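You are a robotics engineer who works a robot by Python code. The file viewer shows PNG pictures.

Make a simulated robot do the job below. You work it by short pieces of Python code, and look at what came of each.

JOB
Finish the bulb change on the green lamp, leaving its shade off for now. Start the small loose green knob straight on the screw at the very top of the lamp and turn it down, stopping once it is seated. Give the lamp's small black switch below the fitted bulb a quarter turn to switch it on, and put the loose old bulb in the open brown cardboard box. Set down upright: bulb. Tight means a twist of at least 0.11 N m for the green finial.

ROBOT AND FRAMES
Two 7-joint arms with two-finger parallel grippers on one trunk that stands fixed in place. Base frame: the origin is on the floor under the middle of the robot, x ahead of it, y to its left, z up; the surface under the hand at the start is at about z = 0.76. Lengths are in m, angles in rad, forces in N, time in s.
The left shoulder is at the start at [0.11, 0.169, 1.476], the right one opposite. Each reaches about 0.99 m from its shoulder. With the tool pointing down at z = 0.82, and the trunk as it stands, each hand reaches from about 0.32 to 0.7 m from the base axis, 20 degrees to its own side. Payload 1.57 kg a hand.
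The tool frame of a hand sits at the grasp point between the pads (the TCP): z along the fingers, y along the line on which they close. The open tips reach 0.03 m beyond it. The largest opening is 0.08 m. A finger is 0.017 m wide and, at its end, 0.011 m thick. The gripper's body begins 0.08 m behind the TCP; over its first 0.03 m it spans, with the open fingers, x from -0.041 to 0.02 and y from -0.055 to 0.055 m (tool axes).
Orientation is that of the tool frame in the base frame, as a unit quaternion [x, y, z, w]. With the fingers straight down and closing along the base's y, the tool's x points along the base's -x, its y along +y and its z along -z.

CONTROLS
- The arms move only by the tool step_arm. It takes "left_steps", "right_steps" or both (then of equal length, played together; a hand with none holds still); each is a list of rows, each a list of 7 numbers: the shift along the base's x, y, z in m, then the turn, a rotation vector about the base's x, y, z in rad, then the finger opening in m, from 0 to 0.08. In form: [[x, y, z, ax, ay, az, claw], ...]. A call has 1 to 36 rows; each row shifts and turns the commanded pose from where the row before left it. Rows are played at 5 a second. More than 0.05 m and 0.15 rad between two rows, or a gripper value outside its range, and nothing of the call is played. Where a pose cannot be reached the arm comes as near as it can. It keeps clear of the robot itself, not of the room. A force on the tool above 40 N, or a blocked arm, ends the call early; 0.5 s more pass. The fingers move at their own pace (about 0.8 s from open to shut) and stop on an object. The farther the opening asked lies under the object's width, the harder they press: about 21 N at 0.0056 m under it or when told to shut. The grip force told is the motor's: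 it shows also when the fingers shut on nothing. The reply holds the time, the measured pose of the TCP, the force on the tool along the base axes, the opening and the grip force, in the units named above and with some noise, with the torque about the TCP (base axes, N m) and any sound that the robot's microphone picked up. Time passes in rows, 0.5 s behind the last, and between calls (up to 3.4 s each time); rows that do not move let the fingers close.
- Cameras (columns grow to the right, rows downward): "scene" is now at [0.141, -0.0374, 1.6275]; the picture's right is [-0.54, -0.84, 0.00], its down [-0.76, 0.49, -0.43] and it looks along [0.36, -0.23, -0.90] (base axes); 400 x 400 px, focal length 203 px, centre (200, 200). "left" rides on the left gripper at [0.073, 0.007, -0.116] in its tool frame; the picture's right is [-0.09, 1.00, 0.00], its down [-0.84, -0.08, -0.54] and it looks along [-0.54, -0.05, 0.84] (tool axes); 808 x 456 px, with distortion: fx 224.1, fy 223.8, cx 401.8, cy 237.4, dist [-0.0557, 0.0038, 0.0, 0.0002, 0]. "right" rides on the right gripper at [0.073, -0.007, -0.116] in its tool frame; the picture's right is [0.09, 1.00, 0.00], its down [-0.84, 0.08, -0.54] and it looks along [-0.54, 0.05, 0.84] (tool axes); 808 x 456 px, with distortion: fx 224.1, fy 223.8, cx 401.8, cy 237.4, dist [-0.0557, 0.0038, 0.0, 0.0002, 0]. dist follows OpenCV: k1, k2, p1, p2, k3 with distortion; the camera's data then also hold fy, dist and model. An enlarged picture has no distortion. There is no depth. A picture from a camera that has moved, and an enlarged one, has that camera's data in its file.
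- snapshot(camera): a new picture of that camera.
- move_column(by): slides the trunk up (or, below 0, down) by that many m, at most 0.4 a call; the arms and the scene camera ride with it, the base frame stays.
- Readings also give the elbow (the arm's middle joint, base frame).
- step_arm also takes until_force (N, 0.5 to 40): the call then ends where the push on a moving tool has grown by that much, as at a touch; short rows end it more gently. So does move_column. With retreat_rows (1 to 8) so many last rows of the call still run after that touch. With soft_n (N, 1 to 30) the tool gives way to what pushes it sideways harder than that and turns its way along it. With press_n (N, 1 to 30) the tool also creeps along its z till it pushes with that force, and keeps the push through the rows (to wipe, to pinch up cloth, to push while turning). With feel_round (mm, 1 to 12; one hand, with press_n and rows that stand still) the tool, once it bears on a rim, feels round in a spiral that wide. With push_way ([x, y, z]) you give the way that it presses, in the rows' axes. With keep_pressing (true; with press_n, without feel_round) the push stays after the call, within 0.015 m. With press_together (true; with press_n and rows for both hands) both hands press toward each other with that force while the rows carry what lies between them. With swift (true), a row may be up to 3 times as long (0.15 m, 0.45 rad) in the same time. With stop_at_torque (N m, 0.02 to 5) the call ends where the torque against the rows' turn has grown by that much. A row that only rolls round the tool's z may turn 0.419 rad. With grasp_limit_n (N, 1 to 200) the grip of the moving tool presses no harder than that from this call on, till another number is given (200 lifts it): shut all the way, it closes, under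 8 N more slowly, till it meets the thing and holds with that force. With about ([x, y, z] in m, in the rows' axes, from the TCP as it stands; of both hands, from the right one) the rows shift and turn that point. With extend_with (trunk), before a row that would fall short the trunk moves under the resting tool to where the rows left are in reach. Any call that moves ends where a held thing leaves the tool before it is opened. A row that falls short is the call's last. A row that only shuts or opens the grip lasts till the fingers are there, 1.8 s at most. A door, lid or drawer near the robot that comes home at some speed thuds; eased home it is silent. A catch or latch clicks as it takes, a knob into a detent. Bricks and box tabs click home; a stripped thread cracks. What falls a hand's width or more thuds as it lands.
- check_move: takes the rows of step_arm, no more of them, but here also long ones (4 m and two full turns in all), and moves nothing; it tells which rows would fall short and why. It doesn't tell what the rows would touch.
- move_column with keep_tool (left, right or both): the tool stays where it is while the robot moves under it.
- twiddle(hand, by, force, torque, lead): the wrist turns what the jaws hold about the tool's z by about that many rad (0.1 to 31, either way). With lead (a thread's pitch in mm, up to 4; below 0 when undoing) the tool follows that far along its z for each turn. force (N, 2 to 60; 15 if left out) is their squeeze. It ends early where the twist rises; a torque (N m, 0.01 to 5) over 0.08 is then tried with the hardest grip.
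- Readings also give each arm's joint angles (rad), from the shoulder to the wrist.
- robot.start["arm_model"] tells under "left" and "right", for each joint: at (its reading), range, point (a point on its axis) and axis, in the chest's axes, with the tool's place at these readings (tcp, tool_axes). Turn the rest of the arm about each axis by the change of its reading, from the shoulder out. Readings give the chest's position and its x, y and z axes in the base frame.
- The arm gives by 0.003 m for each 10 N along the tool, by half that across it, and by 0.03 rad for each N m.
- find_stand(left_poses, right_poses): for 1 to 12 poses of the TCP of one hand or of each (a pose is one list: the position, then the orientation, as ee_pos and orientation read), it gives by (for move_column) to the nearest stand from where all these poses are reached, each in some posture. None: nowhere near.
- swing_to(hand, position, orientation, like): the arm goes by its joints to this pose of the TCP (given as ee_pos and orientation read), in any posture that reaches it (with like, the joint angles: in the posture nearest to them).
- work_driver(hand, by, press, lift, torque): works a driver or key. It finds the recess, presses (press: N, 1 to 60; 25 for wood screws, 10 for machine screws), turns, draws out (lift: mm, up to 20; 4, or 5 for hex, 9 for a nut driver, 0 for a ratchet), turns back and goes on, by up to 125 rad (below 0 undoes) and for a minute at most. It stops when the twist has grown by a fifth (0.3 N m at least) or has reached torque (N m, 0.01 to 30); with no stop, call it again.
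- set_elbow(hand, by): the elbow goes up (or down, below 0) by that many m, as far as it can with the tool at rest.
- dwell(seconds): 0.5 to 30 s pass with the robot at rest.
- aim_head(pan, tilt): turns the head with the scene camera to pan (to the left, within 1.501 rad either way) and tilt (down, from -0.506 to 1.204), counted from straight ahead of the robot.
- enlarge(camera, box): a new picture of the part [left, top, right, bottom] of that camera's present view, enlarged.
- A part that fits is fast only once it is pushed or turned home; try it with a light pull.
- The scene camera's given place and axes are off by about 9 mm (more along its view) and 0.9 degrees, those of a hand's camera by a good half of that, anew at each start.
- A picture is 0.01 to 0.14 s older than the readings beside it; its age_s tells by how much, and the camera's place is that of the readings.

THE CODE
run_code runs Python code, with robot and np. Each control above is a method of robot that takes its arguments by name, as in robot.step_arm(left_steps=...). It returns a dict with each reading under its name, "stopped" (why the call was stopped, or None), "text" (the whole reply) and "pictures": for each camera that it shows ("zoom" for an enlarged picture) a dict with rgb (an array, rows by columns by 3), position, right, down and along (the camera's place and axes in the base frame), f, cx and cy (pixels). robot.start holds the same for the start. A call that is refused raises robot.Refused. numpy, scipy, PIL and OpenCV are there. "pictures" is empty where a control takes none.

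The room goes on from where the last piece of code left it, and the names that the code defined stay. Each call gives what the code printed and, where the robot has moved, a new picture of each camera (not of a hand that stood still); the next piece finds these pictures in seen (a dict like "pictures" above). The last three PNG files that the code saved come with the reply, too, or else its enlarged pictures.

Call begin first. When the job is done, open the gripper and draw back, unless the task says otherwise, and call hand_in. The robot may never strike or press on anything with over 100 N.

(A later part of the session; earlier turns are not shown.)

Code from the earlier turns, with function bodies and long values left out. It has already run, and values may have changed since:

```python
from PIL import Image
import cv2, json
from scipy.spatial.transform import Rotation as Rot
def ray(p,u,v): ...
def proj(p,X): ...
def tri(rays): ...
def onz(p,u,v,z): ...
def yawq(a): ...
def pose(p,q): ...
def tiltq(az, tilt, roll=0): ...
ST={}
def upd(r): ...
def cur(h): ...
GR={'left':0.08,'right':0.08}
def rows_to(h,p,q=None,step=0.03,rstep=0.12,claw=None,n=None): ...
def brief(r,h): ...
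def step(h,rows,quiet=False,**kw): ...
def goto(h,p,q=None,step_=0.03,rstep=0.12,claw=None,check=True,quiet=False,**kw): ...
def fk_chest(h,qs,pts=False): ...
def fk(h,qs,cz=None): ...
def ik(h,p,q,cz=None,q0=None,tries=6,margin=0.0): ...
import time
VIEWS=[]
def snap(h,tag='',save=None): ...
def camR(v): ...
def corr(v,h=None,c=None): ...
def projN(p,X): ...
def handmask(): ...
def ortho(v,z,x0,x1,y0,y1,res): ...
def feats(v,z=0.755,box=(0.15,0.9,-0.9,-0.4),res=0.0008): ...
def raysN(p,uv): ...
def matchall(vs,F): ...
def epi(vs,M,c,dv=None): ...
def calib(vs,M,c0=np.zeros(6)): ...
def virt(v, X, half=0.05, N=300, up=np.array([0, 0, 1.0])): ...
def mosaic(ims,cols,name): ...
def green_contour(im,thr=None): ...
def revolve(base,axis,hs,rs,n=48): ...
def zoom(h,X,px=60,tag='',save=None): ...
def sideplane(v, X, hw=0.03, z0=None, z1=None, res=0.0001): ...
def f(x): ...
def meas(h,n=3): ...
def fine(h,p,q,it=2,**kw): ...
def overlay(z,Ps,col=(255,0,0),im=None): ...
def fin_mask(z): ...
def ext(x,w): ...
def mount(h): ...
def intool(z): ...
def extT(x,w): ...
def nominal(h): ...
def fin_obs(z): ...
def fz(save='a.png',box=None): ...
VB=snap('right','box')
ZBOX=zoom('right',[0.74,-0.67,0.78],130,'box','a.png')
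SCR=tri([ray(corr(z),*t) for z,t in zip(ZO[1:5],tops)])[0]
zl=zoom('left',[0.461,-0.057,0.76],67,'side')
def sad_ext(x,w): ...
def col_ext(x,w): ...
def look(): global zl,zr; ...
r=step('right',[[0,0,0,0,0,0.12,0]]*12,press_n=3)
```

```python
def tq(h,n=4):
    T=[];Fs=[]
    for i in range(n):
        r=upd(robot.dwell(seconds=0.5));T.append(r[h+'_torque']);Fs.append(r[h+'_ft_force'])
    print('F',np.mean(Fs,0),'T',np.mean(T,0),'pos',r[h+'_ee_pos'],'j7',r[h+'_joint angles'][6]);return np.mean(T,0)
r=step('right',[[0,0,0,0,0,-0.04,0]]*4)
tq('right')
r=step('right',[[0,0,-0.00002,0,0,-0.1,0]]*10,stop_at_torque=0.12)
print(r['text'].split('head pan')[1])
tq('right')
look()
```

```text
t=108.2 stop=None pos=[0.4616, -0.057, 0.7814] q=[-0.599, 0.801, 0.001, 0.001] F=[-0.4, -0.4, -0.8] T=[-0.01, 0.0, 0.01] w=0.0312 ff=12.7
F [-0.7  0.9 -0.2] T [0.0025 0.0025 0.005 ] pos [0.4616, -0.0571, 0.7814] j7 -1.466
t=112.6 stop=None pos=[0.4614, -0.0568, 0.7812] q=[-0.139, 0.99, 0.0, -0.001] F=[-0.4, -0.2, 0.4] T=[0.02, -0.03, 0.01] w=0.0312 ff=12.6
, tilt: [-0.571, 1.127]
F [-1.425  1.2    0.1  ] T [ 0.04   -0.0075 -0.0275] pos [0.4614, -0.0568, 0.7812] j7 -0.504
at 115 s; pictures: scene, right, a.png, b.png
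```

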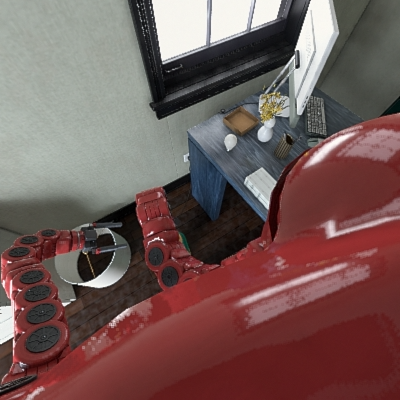

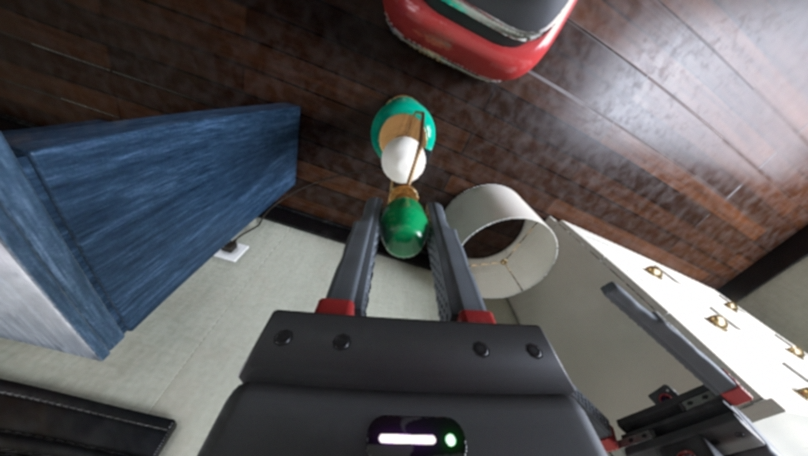

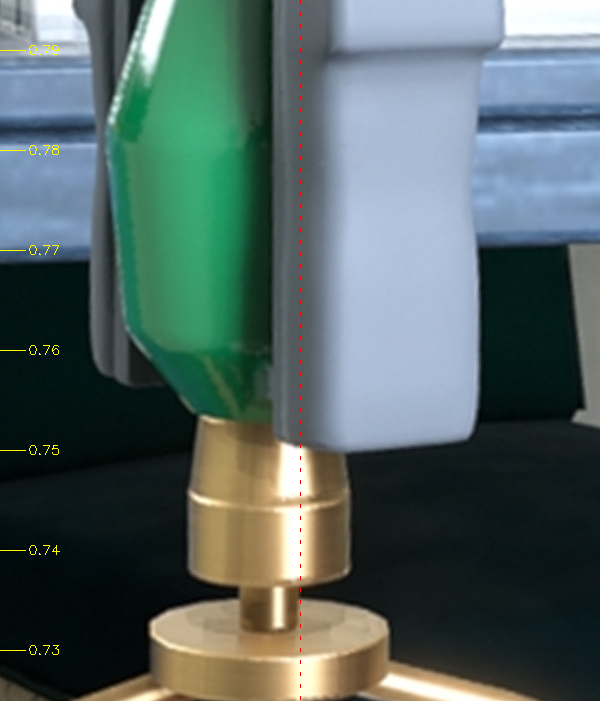

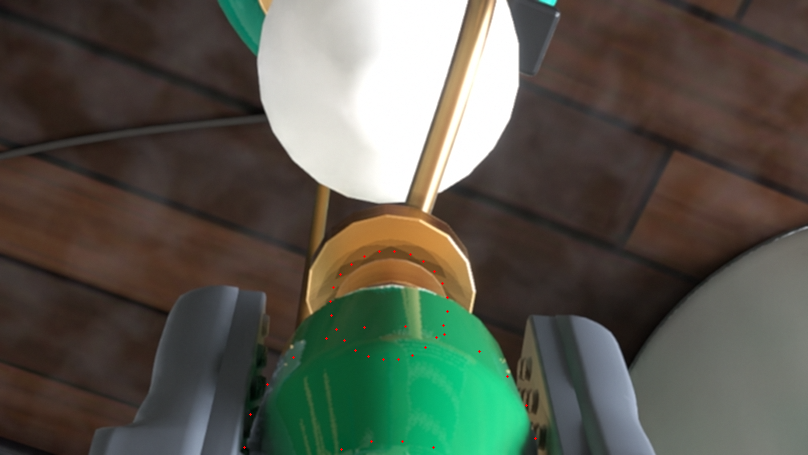

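```python
def gap():
    im=sideplane(corr(zl),SCR,0.03,0.725,0.795).astype(float)
    col=im[:,205:232].mean(1);s_=col[:,0]
    return im
r=upd(robot.twiddle(hand='right',by=6.28,force=10,lead=1.0))
print(r['text'].split('head pan')[1]);brief(r,'right');print(r['right_joint angles'])
GR['right']=r['right_grip_width']
look()
```

```text
, tilt: [-0.571, 1.127]
fingers rolled: 6.283
strokes: 3
t=132.6 stop=None pos=[0.4628, -0.0561, 0.781] q=[0.99, 0.141, -0.002, 0.0] F=[-0.3, 0.2, -0.2] T=[0.02, -0.01, -0.02] w=0.0481 ff=0.2
[0.159, 0.023, -0.546, 0.412, -1.096, -0.559, 2.63]
at 133 s; pictures: scene, right, a.png, b.png
```

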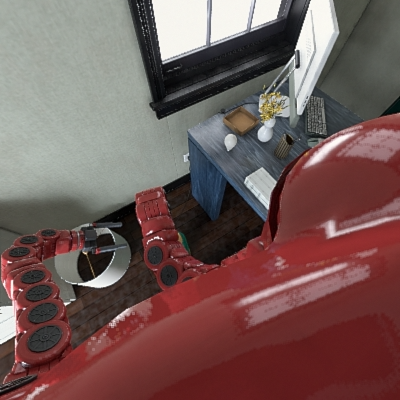

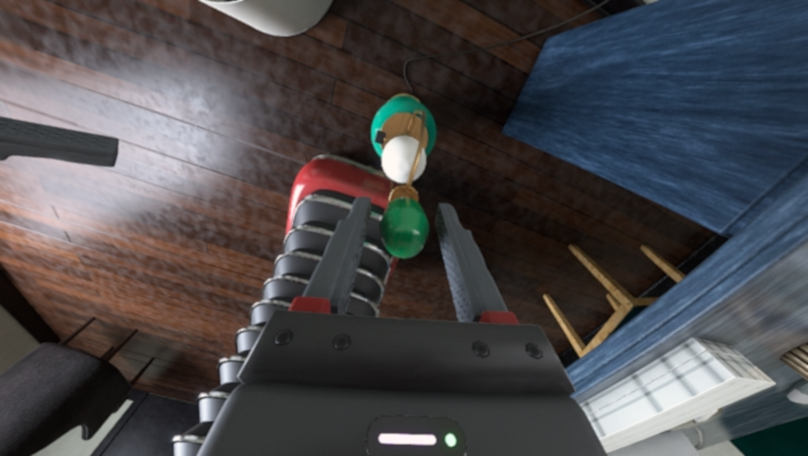

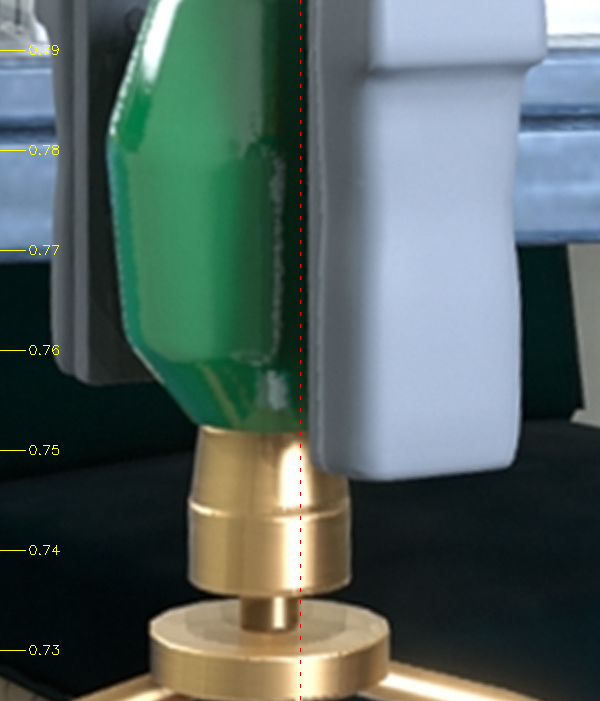

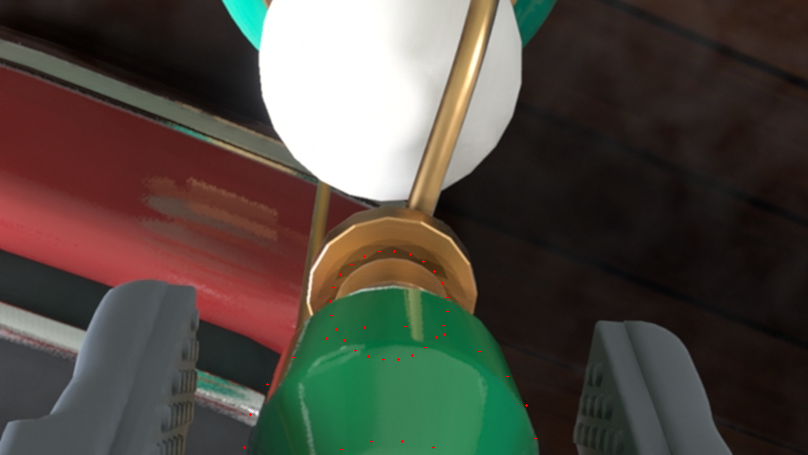

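```python
r=upd(robot.twiddle(hand='right',by=28,force=10,lead=1.0))
print(r['text'].split('head pan')[1]);brief(r,'right');print(r['right_joint angles'])
GR['right']=r['right_grip_width']
look()
```

```text
, tilt: [-0.571, 1.127]
fingers rolled: 2.478
strokes: 4
stopped: it turns too hard, or the strokes slip, at about 0.39 N m
t=162.8 stop=it turns too hard, or the strokes slip, at about 0.39 N m pos=[0.4617, -0.055, 0.779] q=[0.061, 0.998, -0.004, -0.001] F=[0.1, 0.4, -0.5] T=[0.0, 0.01, -0.02] w=0.0478 ff=0.2
[-0.202, 0.051, -0.201, 0.473, -0.454, -0.672, 0.182]
at 163 s; pictures: scene, right, a.png, b.png
```

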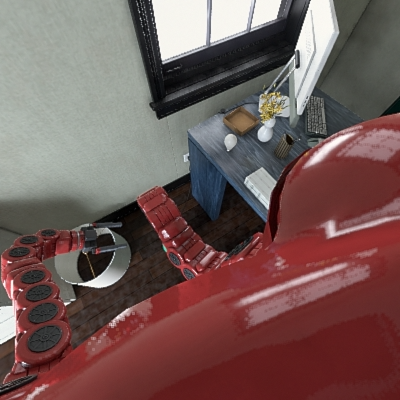

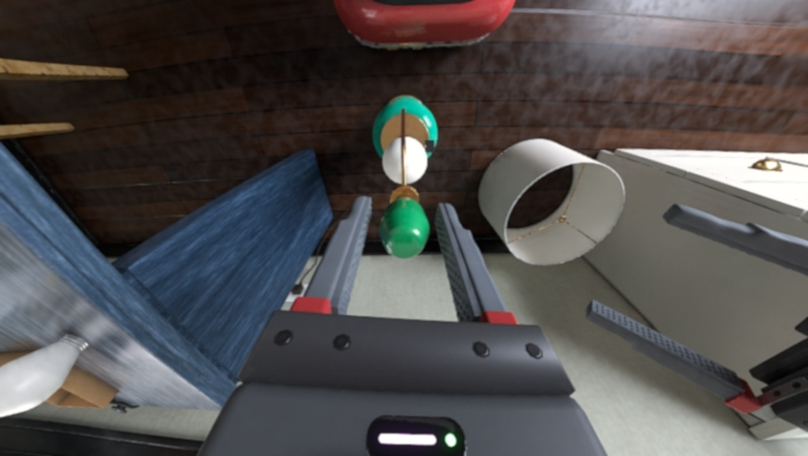

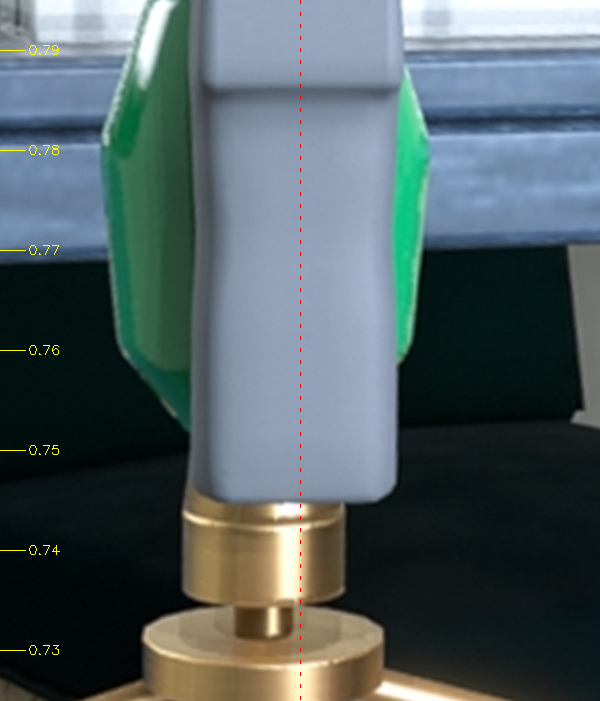

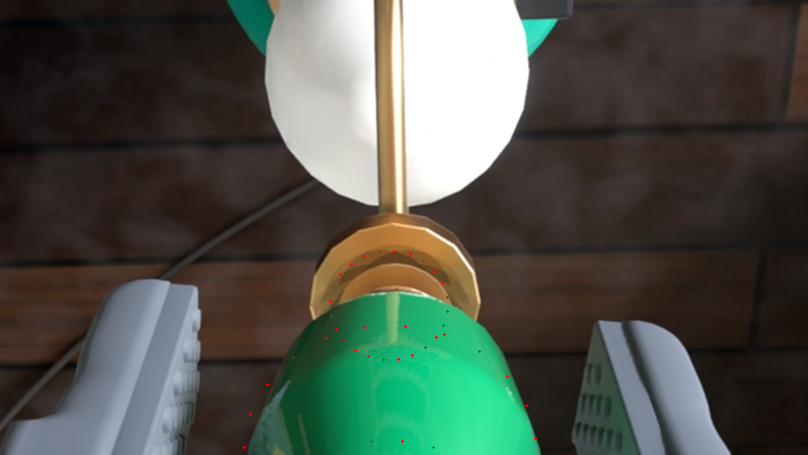

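```python
print(r['text'])
step('right',[[0,0,0,0,0,0,0.07]]*2)
step('right',[[0,0,0.02,0,0,0,0.07]]*4)
zl=zoom('left',[0.461,-0.057,0.76],67,'side')
Image.fromarray(sideplane(corr(zl),SCR,0.04,0.715,0.805)).save('a.png')
zs_=zoom('right',[0.7482,0.4726,0.2464],30,'shade','b.png')
zr=zoom('right',[0.461,-0.057,0.70],100,'lamp','c.png')
```

```text
clock: 162.8
left_ee_pos: [0.5008, 0.1308, 0.7993]
left_orientation: [0.691, 0.578, -0.334, 0.278]
left_ft_force: [-0.1, -0.7, -1.0]
left_mean force: [0.12, 0.08, 0.06]
left_torque: [-0.01, -0.01, -0.03]
left_grip_width: 0.0799
left_finger_force: 0.0
left_joint angles: [1.279, 0.195, -0.461, 0.08, -0.019, -0.588, -2.161]
left_elbow: [0.3614, 0.2933, 1.0514]
right_ee_pos: [0.4617, -0.055, 0.779]
right_orientation: [0.061, 0.998, -0.004, -0.001]
right_ft_force: [0.1, 0.4, -0.5]
right_mean force: [0.09, 0.28, 0.04]
right_torque: [0.0, 0.01, -0.02]
right_grip_width: 0.0478
right_finger_force: 0.2
right_joint angles: [-0.202, 0.051, -0.201, 0.473, -0.454, -0.672, 0.182]
right_elbow: [0.2681, -0.0646, 1.0047]
trunk travel left (down, up): [-0.749, 0.141]
chest position: [0.0037, -0.0002, 1.3498]
chest axes: [[1.0, 0.0, -0.0023], [0.0, 1.0, -0.0007], [0.0023, 0.0007, 1.0]]
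head pan, tilt: [-0.571, 1.127]
fingers rolled: 2.478
strokes: 4
stopped: it turns too hard, or the strokes slip, at about 0.39 N m
t=163.8 stop=None pos=[0.462, -0.0553, 0.779] q=[0.061, 0.998, -0.005, -0.002] F=[-0.1, -0.3, 0.1] T=[-0.02, 0.02, 0.01] w=0.0699 ff=0.2
t=165.0 stop=None pos=[0.4639, -0.0548, 0.8586] q=[0.061, 0.998, -0.002, 0.002] F=[0.1, -0.1, -0.7] T=[0.01, 0.04, -0.01] w=0.0699 ff=0.1
at 165 s; pictures: scene, right, a.png, b.png, c.png
```

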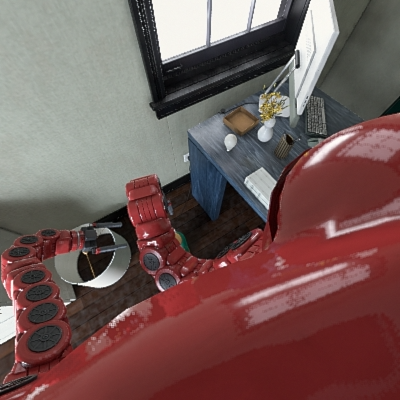

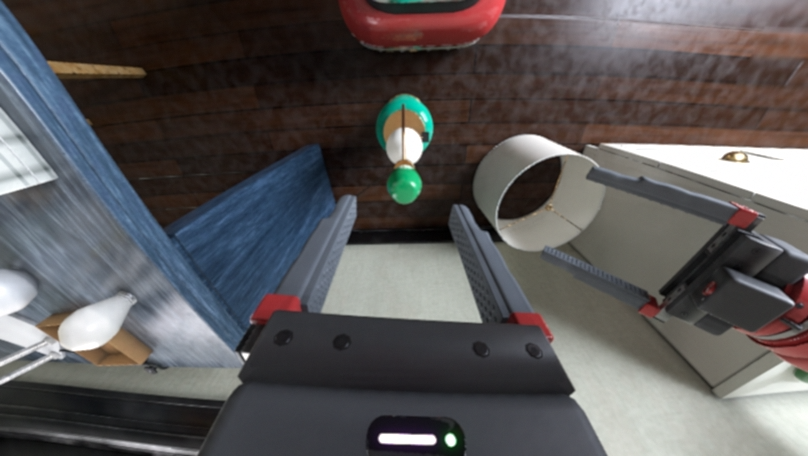

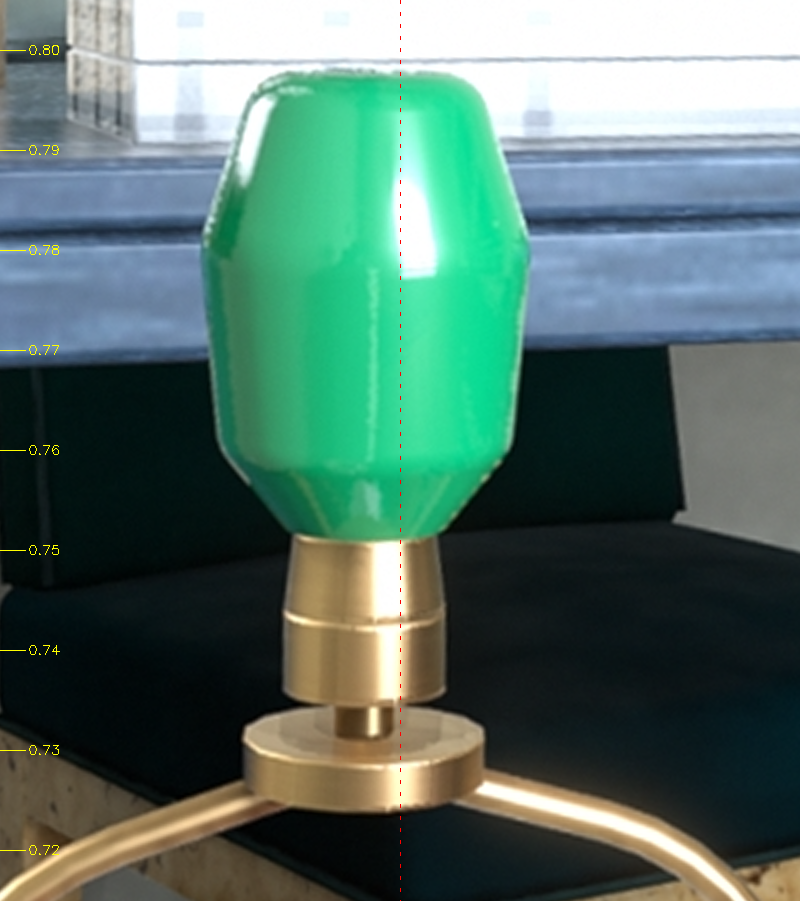

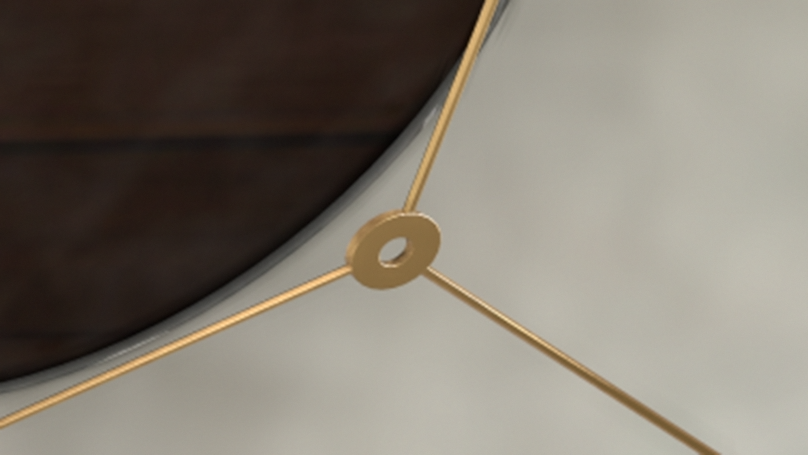

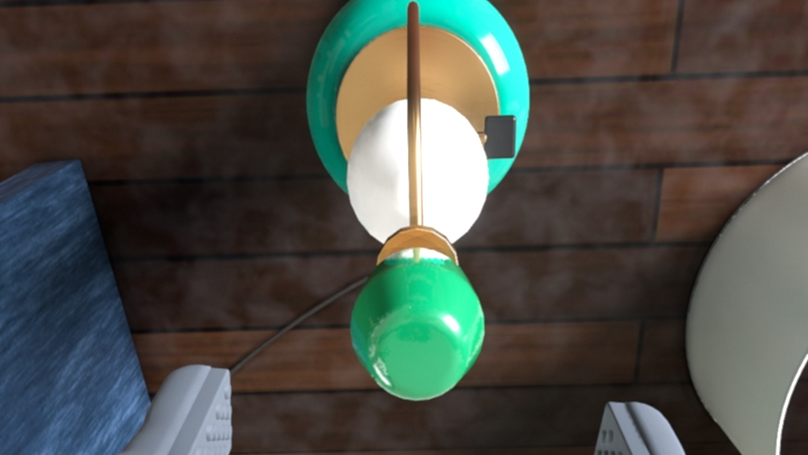

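```python
step('right',[[0,0,-0.02,0,0,0,0.07]]*4,until_force=3)
step('right',[[0,0,0,0,0,0,0.042]]*2)
ZE=fz('c.png')
step('right',[[0,0,0,0,0,0,0.0]]*6,grasp_limit_n=12)
T0=tq('right',6)
for k in range(6):
    r=step('right',[[0,0,0,0,0,-0.012,0.0]],quiet=True)
    T=tq('right',4)
    if 'sound' in r['text']:print(r['text'])
    if T[2]-T0[2]>0.13:break
look()
```

```text
t=168.7 stop=None pos=[0.4628, -0.0542, 0.7789] q=[0.061, 0.998, -0.004, 0.001] F=[0.1, -0.3, -0.1] T=[0.01, 0.0, 0.0] w=0.0699 ff=0.0
t=170.1 stop=None pos=[0.4628, -0.0545, 0.7789] q=[0.061, 0.998, -0.004, 0.0] F=[1.0, -0.1, -0.4] T=[0.01, 0.0, 0.0] w=0.0419 ff=0.0
t=172.1 stop=None pos=[0.4628, -0.0544, 0.7788] q=[0.061, 0.998, -0.004, 0.0] F=[-1.4, 0.1, -0.4] T=[0.03, -0.01, -0.01] w=0.0315 ff=11.3
F [-1.3667  0.0667  0.2333] T [ 0.0583 -0.     -0.015 ] pos [0.4628, -0.0544, 0.7788] j7 -0.061
F [-1.775  0.475 -0.15 ] T [ 0.02  -0.02   0.195] pos [0.4629, -0.0545, 0.7788] j7 -0.058
at 178 s; pictures: scene, right, c.png, a.png, b.png
```

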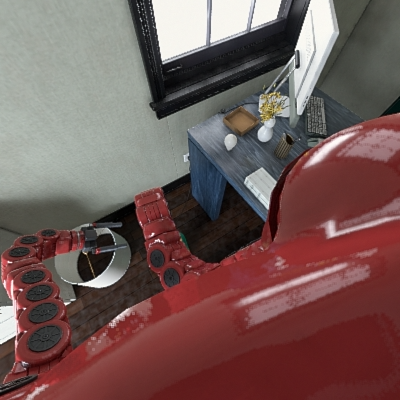

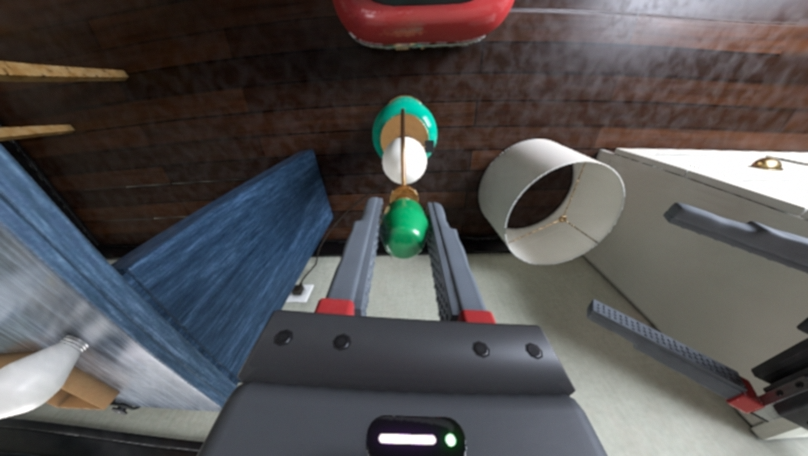

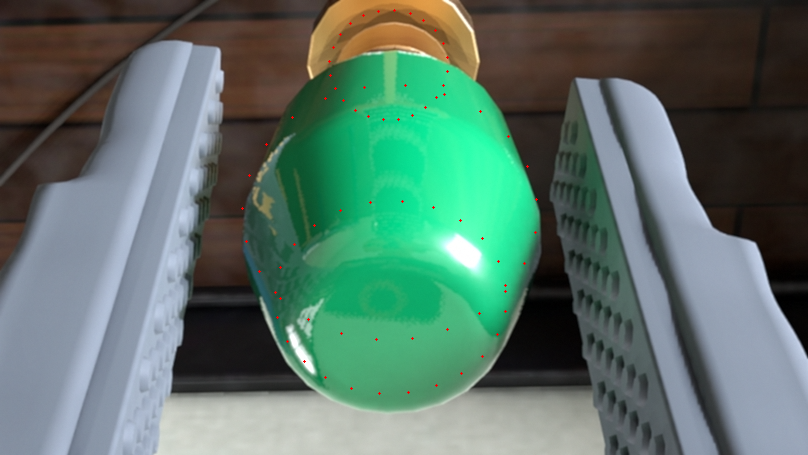

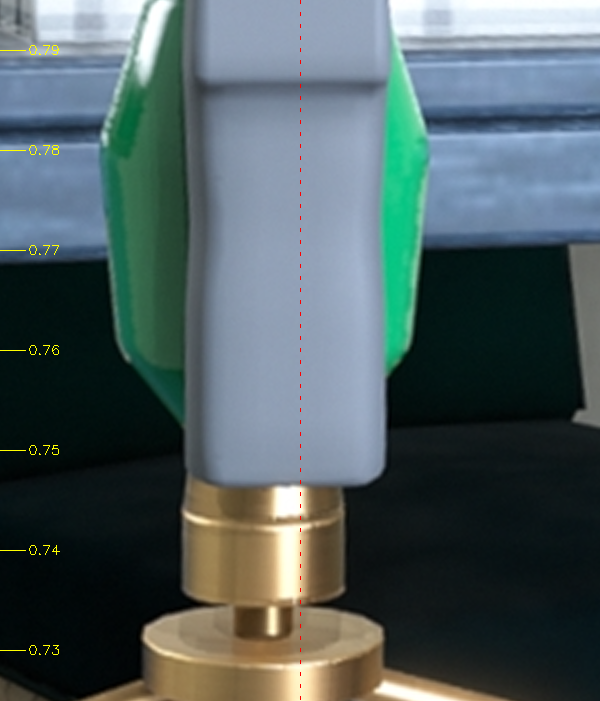

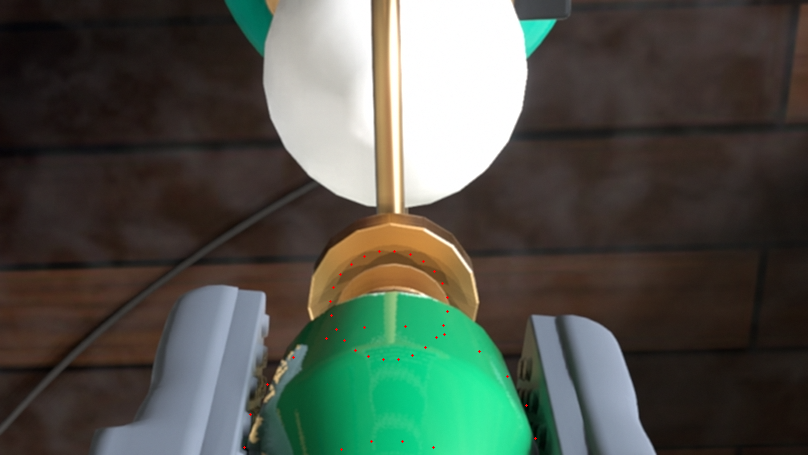

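```python
step('right',[[0,0,0,0,0,0,0.07]]*4)
step('right',[[0,0,0.02,0,0,0,0.07]]*4)
meas('right',1)
zr=zoom('right',[0.465,-0.01,0.53],50,'sw','a.png')
zl=zoom('left',[0.465,-0.01,0.53],67,'sw','b.png');ZS=[zr,zl]
w=corr(VB)
print('desk edge',[onz(w,*uv,0.7633) for uv in [(110,368),(250,195),(440,0),(695,0),(708,200)]])
```

```text
t=179.1 stop=None pos=[0.4632, -0.0547, 0.7788] q=[0.067, 0.998, -0.004, -0.002] F=[-0.1, -1.6, -0.6] T=[0.02, -0.02, 0.03] w=0.0702 ff=0.0
t=180.3 stop=None pos=[0.4618, -0.0552, 0.8601] q=[0.067, 0.998, -0.003, 0.0] F=[0.8, -0.5, 0.3] T=[-0.01, -0.04, 0.03] w=0.0702 ff=0.1
desk edge [array([-0.6391, -0.5082,  0.7633]), array([ 0.3083, -0.4331,  0.7633]), array([ 0.6364, -0.4095,  0.7633]), array([ 0.8621, -0.5434,  0.7633]), array([ 0.885 , -0.8234,  0.7633])]
at 181 s; pictures: scene, right, a.png, b.png
```

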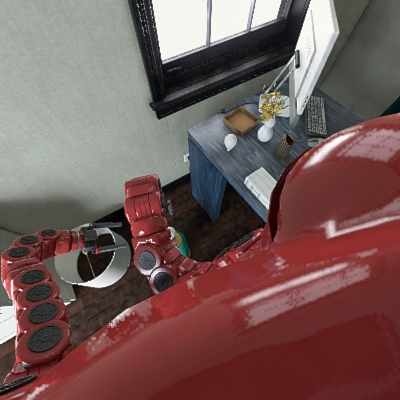

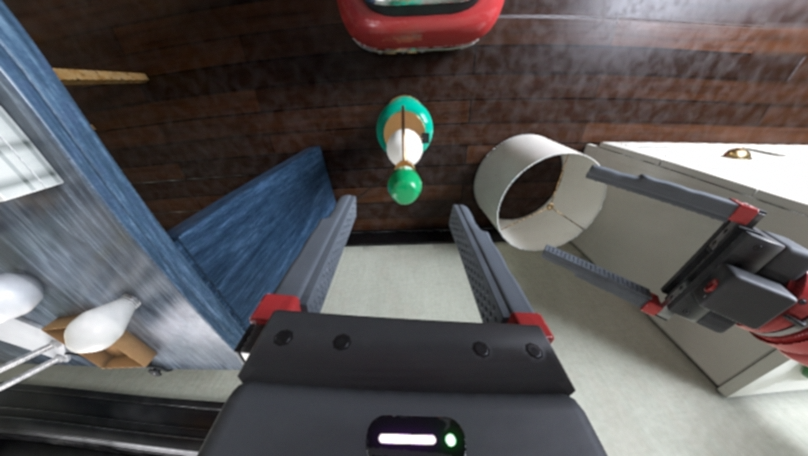

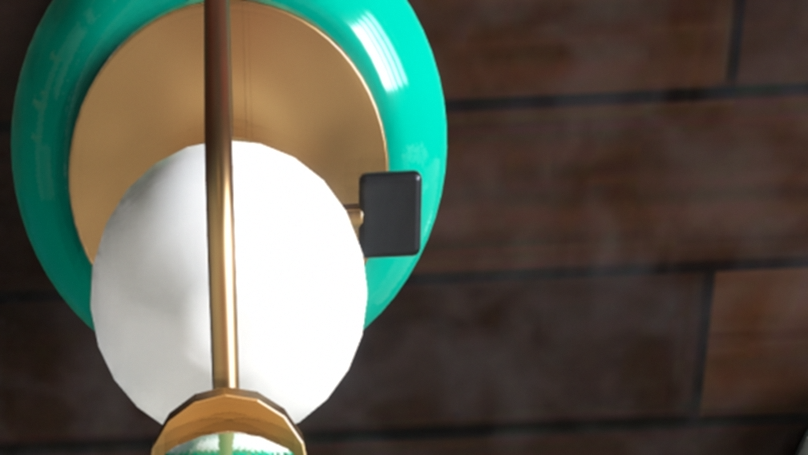

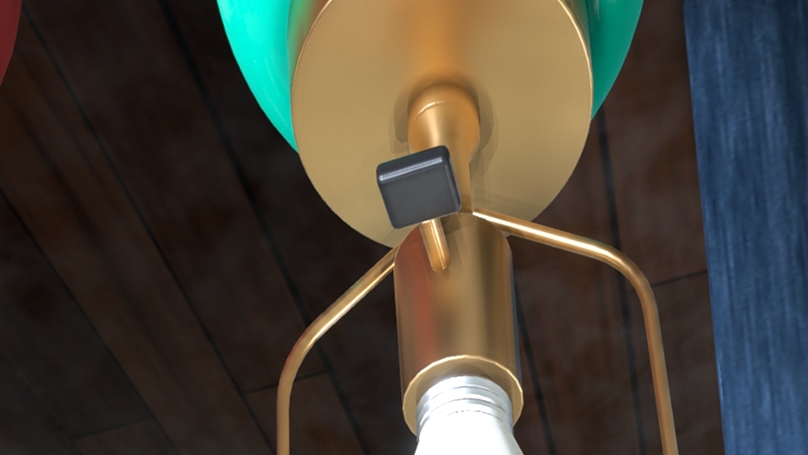

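```python
a,b=corr(ZS[0]),corr(ZS[1])
C=[]
for ua,ub in [((360,175),(393,230)),((422,173),(377,178)),((421,256),(448,157)),((360,258),(463,209))]:
    X,e=tri([ray(a,*ua),ray(b,*ub)]);C.append(X);print(X,e)
C=np.array(C);SW=C.mean(0);ax=(C[1]+C[2]-C[0]-C[3]);print(SW,ax/np.linalg.norm(ax),np.linalg.norm(ax)/2)
def swq(roll,n=np.array([0.04,0.999,0])):
    z=-n/np.linalg.norm(n);x=np.array([0,0,1.]);y=np.cross(z,x)
    return (Rot.from_matrix(np.c_[x,y,z])*Rot.from_rotvec([0,0,roll])).as_quat()
for cz in [1.1,1.05,1.0,0.95,0.9,0.85]:
    for off in (0.015,0.09):
        e,x=ik('left',SW+np.array([0.04,0.999,0])*off,swq(np.pi/2),cz,ST['left_joint angles'],tries=3)
        print(cz,off,round(e,4),x,fk('left',x,cz)[2][3])
```

```text
[ 0.4566 -0.0196  0.5151] [0.0027, 0.0027]
[ 0.4568 -0.0042  0.5152] [0.0028, 0.0028]
[ 0.4761 -0.0039  0.5157] [0.0028, 0.0028]
[ 0.4762 -0.0194  0.515 ] [0.0029, 0.0029]
[ 0.4664 -0.0117  0.5152] [0.0046 0.9997 0.0228] 0.015450415918033452
1.1 0.015 0.0425 [ 0.3009  0.1292  0.0595  0.0687  1.3044 -0.5775 -0.9711] [0.3404 0.2545 0.7262]
1.1 0.09 0.0484 [ 0.5226  0.1348 -0.1667 -0.0225 -2.0672  0.4236  2.0032] [0.3663 0.2175 0.739 ]
1.05 0.015 0.0136 [ 0.2831  0.1452  0.0642  0.0638  1.337  -0.6148 -0.9374] [0.3545 0.2562 0.6849]
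1.05 0.09 0.02 [ 0.5036  0.1514 -0.1658 -0.0215 -2.045   0.4643  2.0463] [0.3791 0.2195 0.6977]
1.0 0.015 0.0 [ 0.9269  0.096  -0.2551  0.1188  0.6911 -0.6234 -0.6978] [0.3328 0.2626 0.6364]
1.0 0.09 0.0 [ 0.8925  0.133  -0.1663  0.128   0.8386 -0.6788 -0.6909] [0.3307 0.306  0.6378]
0.95 0.015 0.0 [ 1.1992  0.1134 -0.3895  0.0208  0.4704 -0.5465 -0.6971] [0.345  0.3042 0.6274]
0.95 0.09 0.0 [ 1.2391  0.1531 -0.3519  0.03    0.5326 -0.6038 -0.6995] [0.3384 0.3484 0.6349]
0.9 0.015 0.0 [ 1.3523  0.1177 -0.4816 -0.0281  0.3901 -0.5048 -0.6083] [0.3458 0.3254 0.6085]
0.9 0.09 0.0 [ 1.4247  0.1526 -0.4625 -0.0104  0.431  -0.571  -0.5983] [0.3325 0.3667 0.6167]
0.85 0.015 0.0 [ 1.3768  0.1654 -0.5378 -0.0815  0.5181 -0.4581 -0.5923] [0.3583 0.3467 0.5975]
0.85 0.09 0.0 [ 1.5263  0.1675 -0.5431 -0.0453  0.442  -0.5429 -0.5107] [0.3304 0.3817 0.6001]
at 181 s; pictures: none, as the robot has not moved
```

```python
vv=[corr(v) for v in VIEWS if v['h']=='right']
print([(i,v['tag']) for i,v in enumerate(vv)])
w4=vv[4];wb=corr(VB);zb_=corr(ZBOX)
def crop(v,box,s,name=None):
    im=cv2.resize(v['rgb'][box[1]:box[3],box[0]:box[2]],None,fx=s,fy=s,interpolation=cv2.INTER_CUBIC).copy()
    for x in range((box[0]//20+1)*20,box[2],20):
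        X=int((x-box[0]+0.5)*s);cv2.line(im,(X,0),(X,8),(255,0,0),1);cv2.putText(im,str(x),(X-12,20),0,0.4,(255,0,0),1)
    for y in range((box[1]//20+1)*20,box[3],20):
        Y=int((y-box[1]+0.5)*s);cv2.line(im,(0,Y),(8,Y),(255,0,0),1);cv2.putText(im,str(y),(10,Y+4),0,0.4,(255,0,0),1)
    if name:Image.fromarray(im).save(name)
    return im
crop(w4,[280,130,480,320],5,'a.png');crop(wb,[460,50,760,420],3,'b.png');crop(vv[6],[0,140,300,440],3,'c.png')
```

```text
[(0, 'desk'), (1, 'desk'), (2, 'desk'), (3, 'desk'), (4, 'desk'), (5, 'desk'), (6, 'desk'), (7, 'lamp'), (8, 'lamp'), (9, 'lamp'), (10, 'lamp'), (11, 'lamp'), (12, 'desk2'), (13, 'fin'), (14, 'box'), (15, 'lamp2')]
at 181 s; pictures: a.png, b.png, c.png
```

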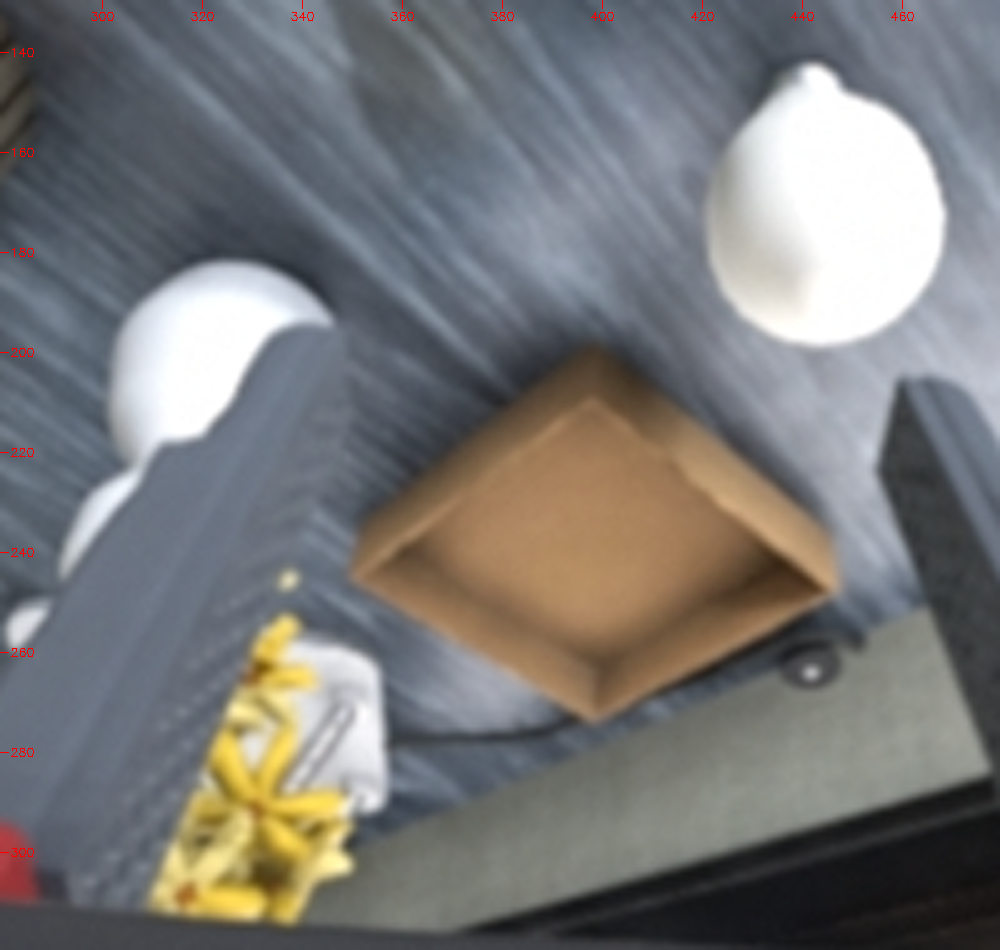

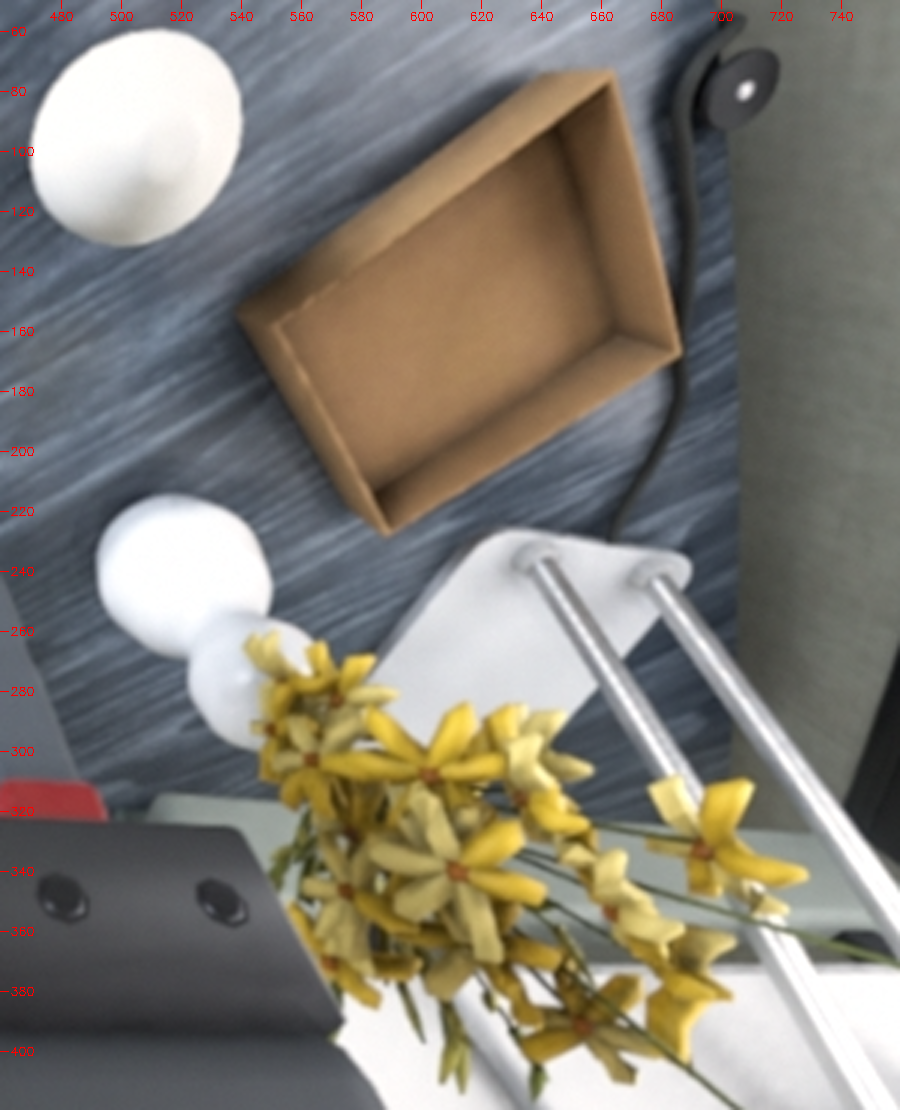

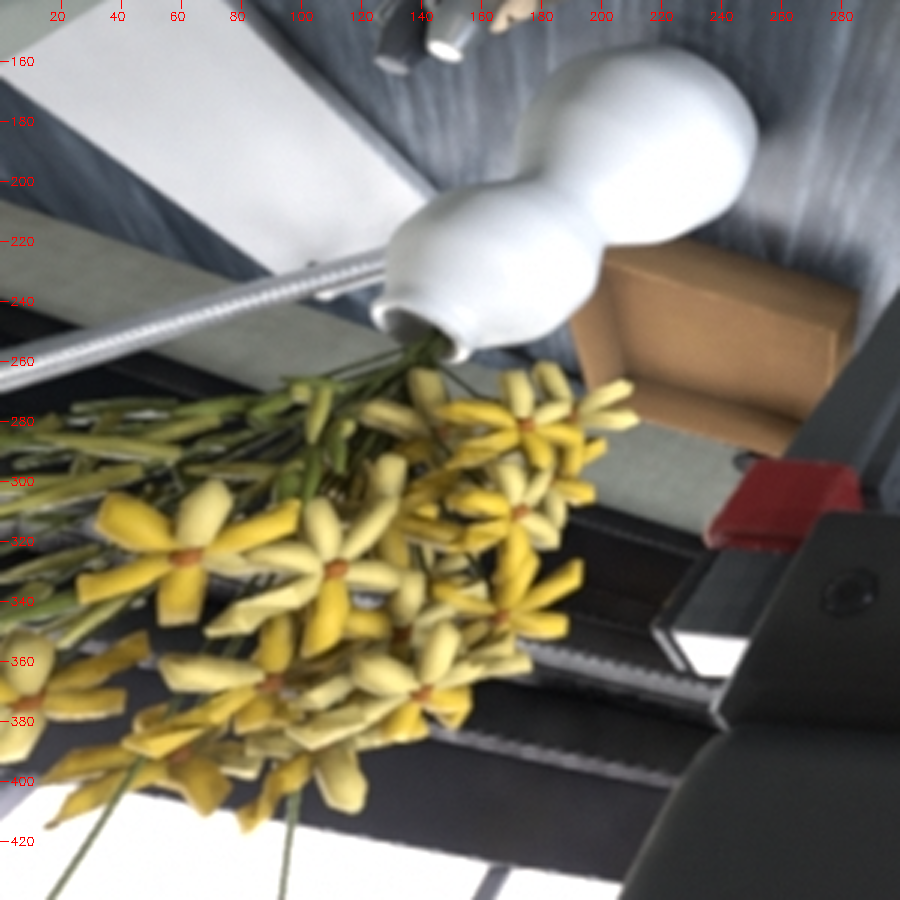

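```python
def A(u,v):return (280+u/5-0.5,130+v/5-0.5)
def B(u,v):return (460+u/3-0.5,50+v/3-0.5)
def Cc(u,v):return (u/3-0.5,140+v/3-0.5)
BOXC=[]
for a,b in [((595,400),(276,326)),((838,592),(613,77)),((595,722),(682,354)),((350,575),(388,535))]:
    X,e=tri([ray(w4,*A(*a)),ray(wb,*B(*b))]);BOXC.append(X);print('rim',X,e)
BOXC=np.array(BOXC)
print('floor corner',tri([ray(w4,*A(598,660)),ray(wb,*B(615,335))]))
print('vase low',tri([ray(w4,*A(225,385)),ray(wb,*B(184,576)),ray(vv[6],*Cc(638,145))]))
print('vase up',tri([ray(wb,*B(255,680)),ray(vv[6],*Cc(493,265))]))
print('bulb',tri([ray(w4,*A(826,217)),ray(wb,*B(136,137))]))
# space-carve the yellow flowers
def ymask(v):
    f=v['rgb'].astype(float);m=((f[...,0]+f[...,1])/2-f[...,2]>45)&(f[...,1]>0.80*f[...,0])&(f[...,0]>110)
    return cv2.dilate(m.astype(np.uint8),np.ones((5,5),np.uint8))
g=np.stack(np.meshgrid(np.arange(0.45,0.8,0.005),np.arange(-0.85,-0.55,0.005),np.arange(0.86,1.15,0.005),indexing='ij'),-1).reshape(-1,3)
ok=np.ones(len(g),bool)
for v in (wb,vv[6]):
    uv,dz=projN(v,g);u=np.round(uv).astype(int);ins=(u[:,0]>=0)&(u[:,0]<808)&(u[:,1]>=0)&(u[:,1]<456)&(dz>0)
    m=ymask(v);hit=np.zeros(len(g),bool);hit[ins]=m[u[ins,1],u[ins,0]]>0;ok&=hit
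FL=g[ok];print(len(FL),FL.min(0),FL.max(0))
for z in np.arange(0.88,1.06,0.02):
    s=FL[abs(FL[:,2]-z)<0.0101]
    if len(s):print(round(z,2),s[:,:2].min(0),s[:,:2].max(0))
im,_,_=ortho(wb,0.7633,0.35,0.95,-0.85,-0.35,0.00075);Image.fromarray(np.ascontiguousarray(im.transpose(1,0,2)[::-1,::-1])).save('a.png')
```

```text
rim [ 0.669  -0.6036  0.7974] [0.0006, 0.0006]
rim [ 0.7879 -0.579   0.8048] [0.001, 0.001]
rim [ 0.8163 -0.7086  0.7985] [0.0002, 0.0002]
rim [ 0.6942 -0.7396  0.7881] [0.0005, 0.0005]
floor corner (array([ 0.8188, -0.7111,  0.7639]), [0.0015, 0.0015])
vase low (array([ 0.5995, -0.6972,  0.7991]), [0.0022, 0.0011, 0.0013])
vase up (array([ 0.5984, -0.6955,  0.8729]), [0.0017, 0.0017])
bulb (array([ 0.6408, -0.5099,  0.8142]), [0.001, 0.001])
code45:20: RuntimeWarning: invalid value encountered in cast
  uv,dz=projN(v,g);u=np.round(uv).astype(int);ins=(u[:,0]>=0)&(u[:,0]<808)&(u[:,1]>=0)&(u[:,1]<456)&(dz>0)
4837 [ 0.565 -0.825  0.86 ] [ 0.745 -0.615  1.025]
0.88 [ 0.595 -0.755] [ 0.69 -0.63]
0.9 [ 0.585 -0.82 ] [ 0.745 -0.635]
0.92 [ 0.58  -0.825] [ 0.745 -0.635]
0.94 [ 0.57 -0.81] [ 0.725 -0.625]
0.96 [ 0.565 -0.79 ] [ 0.705 -0.615]
0.98 [ 0.565 -0.755] [ 0.695 -0.615]
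1.0 [ 0.565 -0.725] [ 0.695 -0.62 ]
1.02 [ 0.58  -0.715] [ 0.69  -0.645]
at 181 s; pictures: a.png
```

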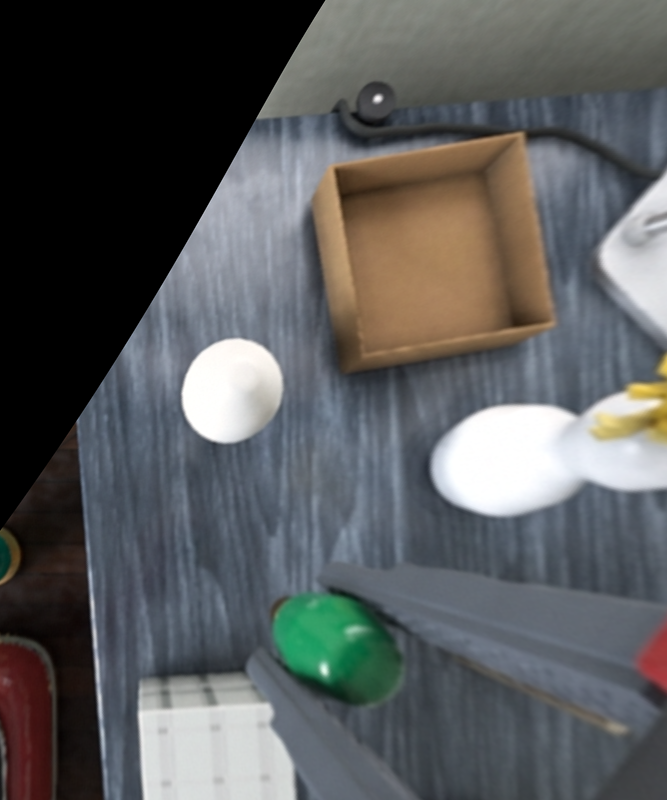

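```python
t0=time.time()
for P in ([0.725,-0.632,0.828],[0.738,-0.645,0.828]):
  for az in (-0.8,-1.0,-1.2,-1.4):
    out=[]
    for t in (0.9,1.05,1.2,1.4):
        out.append([robot.find_stand(right_poses=[pose(P,tiltq(az,t,ro))])['text'][4:] for ro in (0,np.pi)])
    print(P,az,out)
print(time.time()-t0,ST['chest position'])
zg=zoom('right',[0.51,0.22,0.86],150,'grip','a.png')
```

```text
[0.725, -0.632, 0.828] -0.8 [['-0.4', '-0.4'], ['-0.3', '-0.3'], ['-0.3', '-0.3'], ['-0.3', '-0.3']]
[0.725, -0.632, 0.828] -1.0 [['-0.4', '-0.4'], ['-0.4', '-0.4'], ['-0.4', '-0.4'], ['-0.4', '-0.4']]
[0.725, -0.632, 0.828] -1.2 [['-0.4', '-0.4'], ['-0.5', '-0.5'], ['-0.4', '-0.4'], ['-0.5', '-0.5']]
[0.725, -0.632, 0.828] -1.4 [['None', 'None'], ['None', 'None'], ['-0.4', '-0.4'], ['-0.5', '-0.5']]
[0.738, -0.645, 0.828] -0.8 [['-0.4', '-0.4'], ['-0.4', '-0.4'], ['-0.4', '-0.4'], ['-0.4', '-0.4']]
[0.738, -0.645, 0.828] -1.0 [['-0.4', '-0.4'], ['-0.5', '-0.5'], ['-0.4', '-0.4'], ['-0.4', '-0.4']]
[0.738, -0.645, 0.828] -1.2 [['None', 'None'], ['-0.4', '-0.4'], ['-0.5', '-0.5'], ['-0.5', '-0.5']]
[0.738, -0.645, 0.828] -1.4 [['None', 'None'], ['None', 'None'], ['None', 'None'], ['None', 'None']]
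8.447981834411621 [0.0037, -0.0, 1.3494]
at 181 s; pictures: scene, a.png
```

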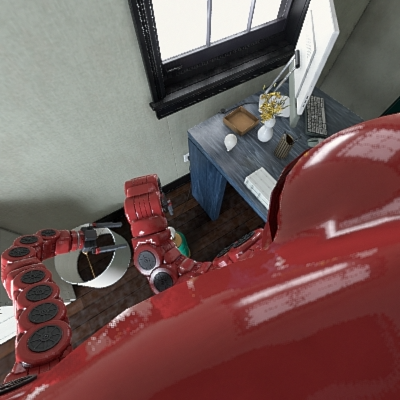

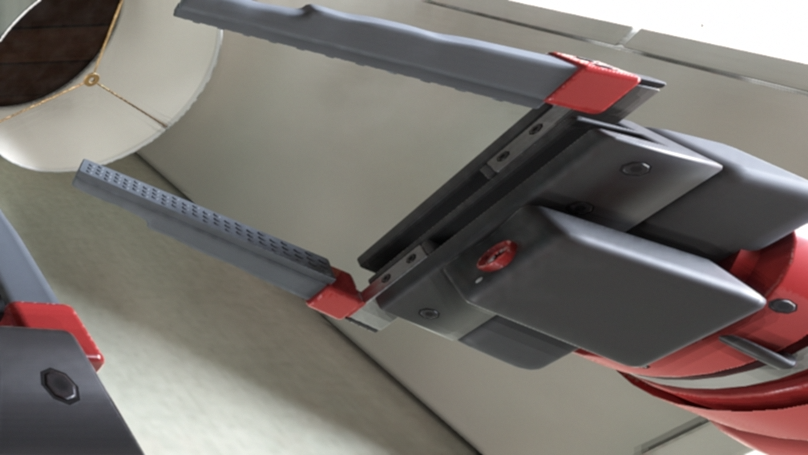

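```python
N=np.array([0.05,0.9987,0]);N/=np.linalg.norm(N)
qsw=swq(np.pi/2,N)
pL=np.array([0.472,0.12,0.90])
print(robot.check_move(left_steps=rows_to('left',pL,qsw))['text'])
r=goto('left',pL,qsw)
print(ST['left_joint angles'],ST['left_elbow'],ST['chest position'])
v=snap('left','cal')
r=robot.enlarge(camera='scene',box=[0,170,160,330]);Image.fromarray(r['pictures']['zoom']['rgb']).save('a.png')
```

```text
every row is in reach
t=184.2 stop=None pos=[0.472, 0.1187, 0.9001] q=[-0.016, -0.706, 0.708, 0.02] F=[0.2, -0.2, 0.4] T=[0.0, -0.01, -0.02] w=0.0799 ff=0.0
[0.555, 0.396, 0.024, -0.166, 0.993, -0.632, -1.147] [0.4042, 0.3652, 1.0804] [0.0037, 0.0002, 1.3496]
at 185 s; pictures: scene, left, a.png
```

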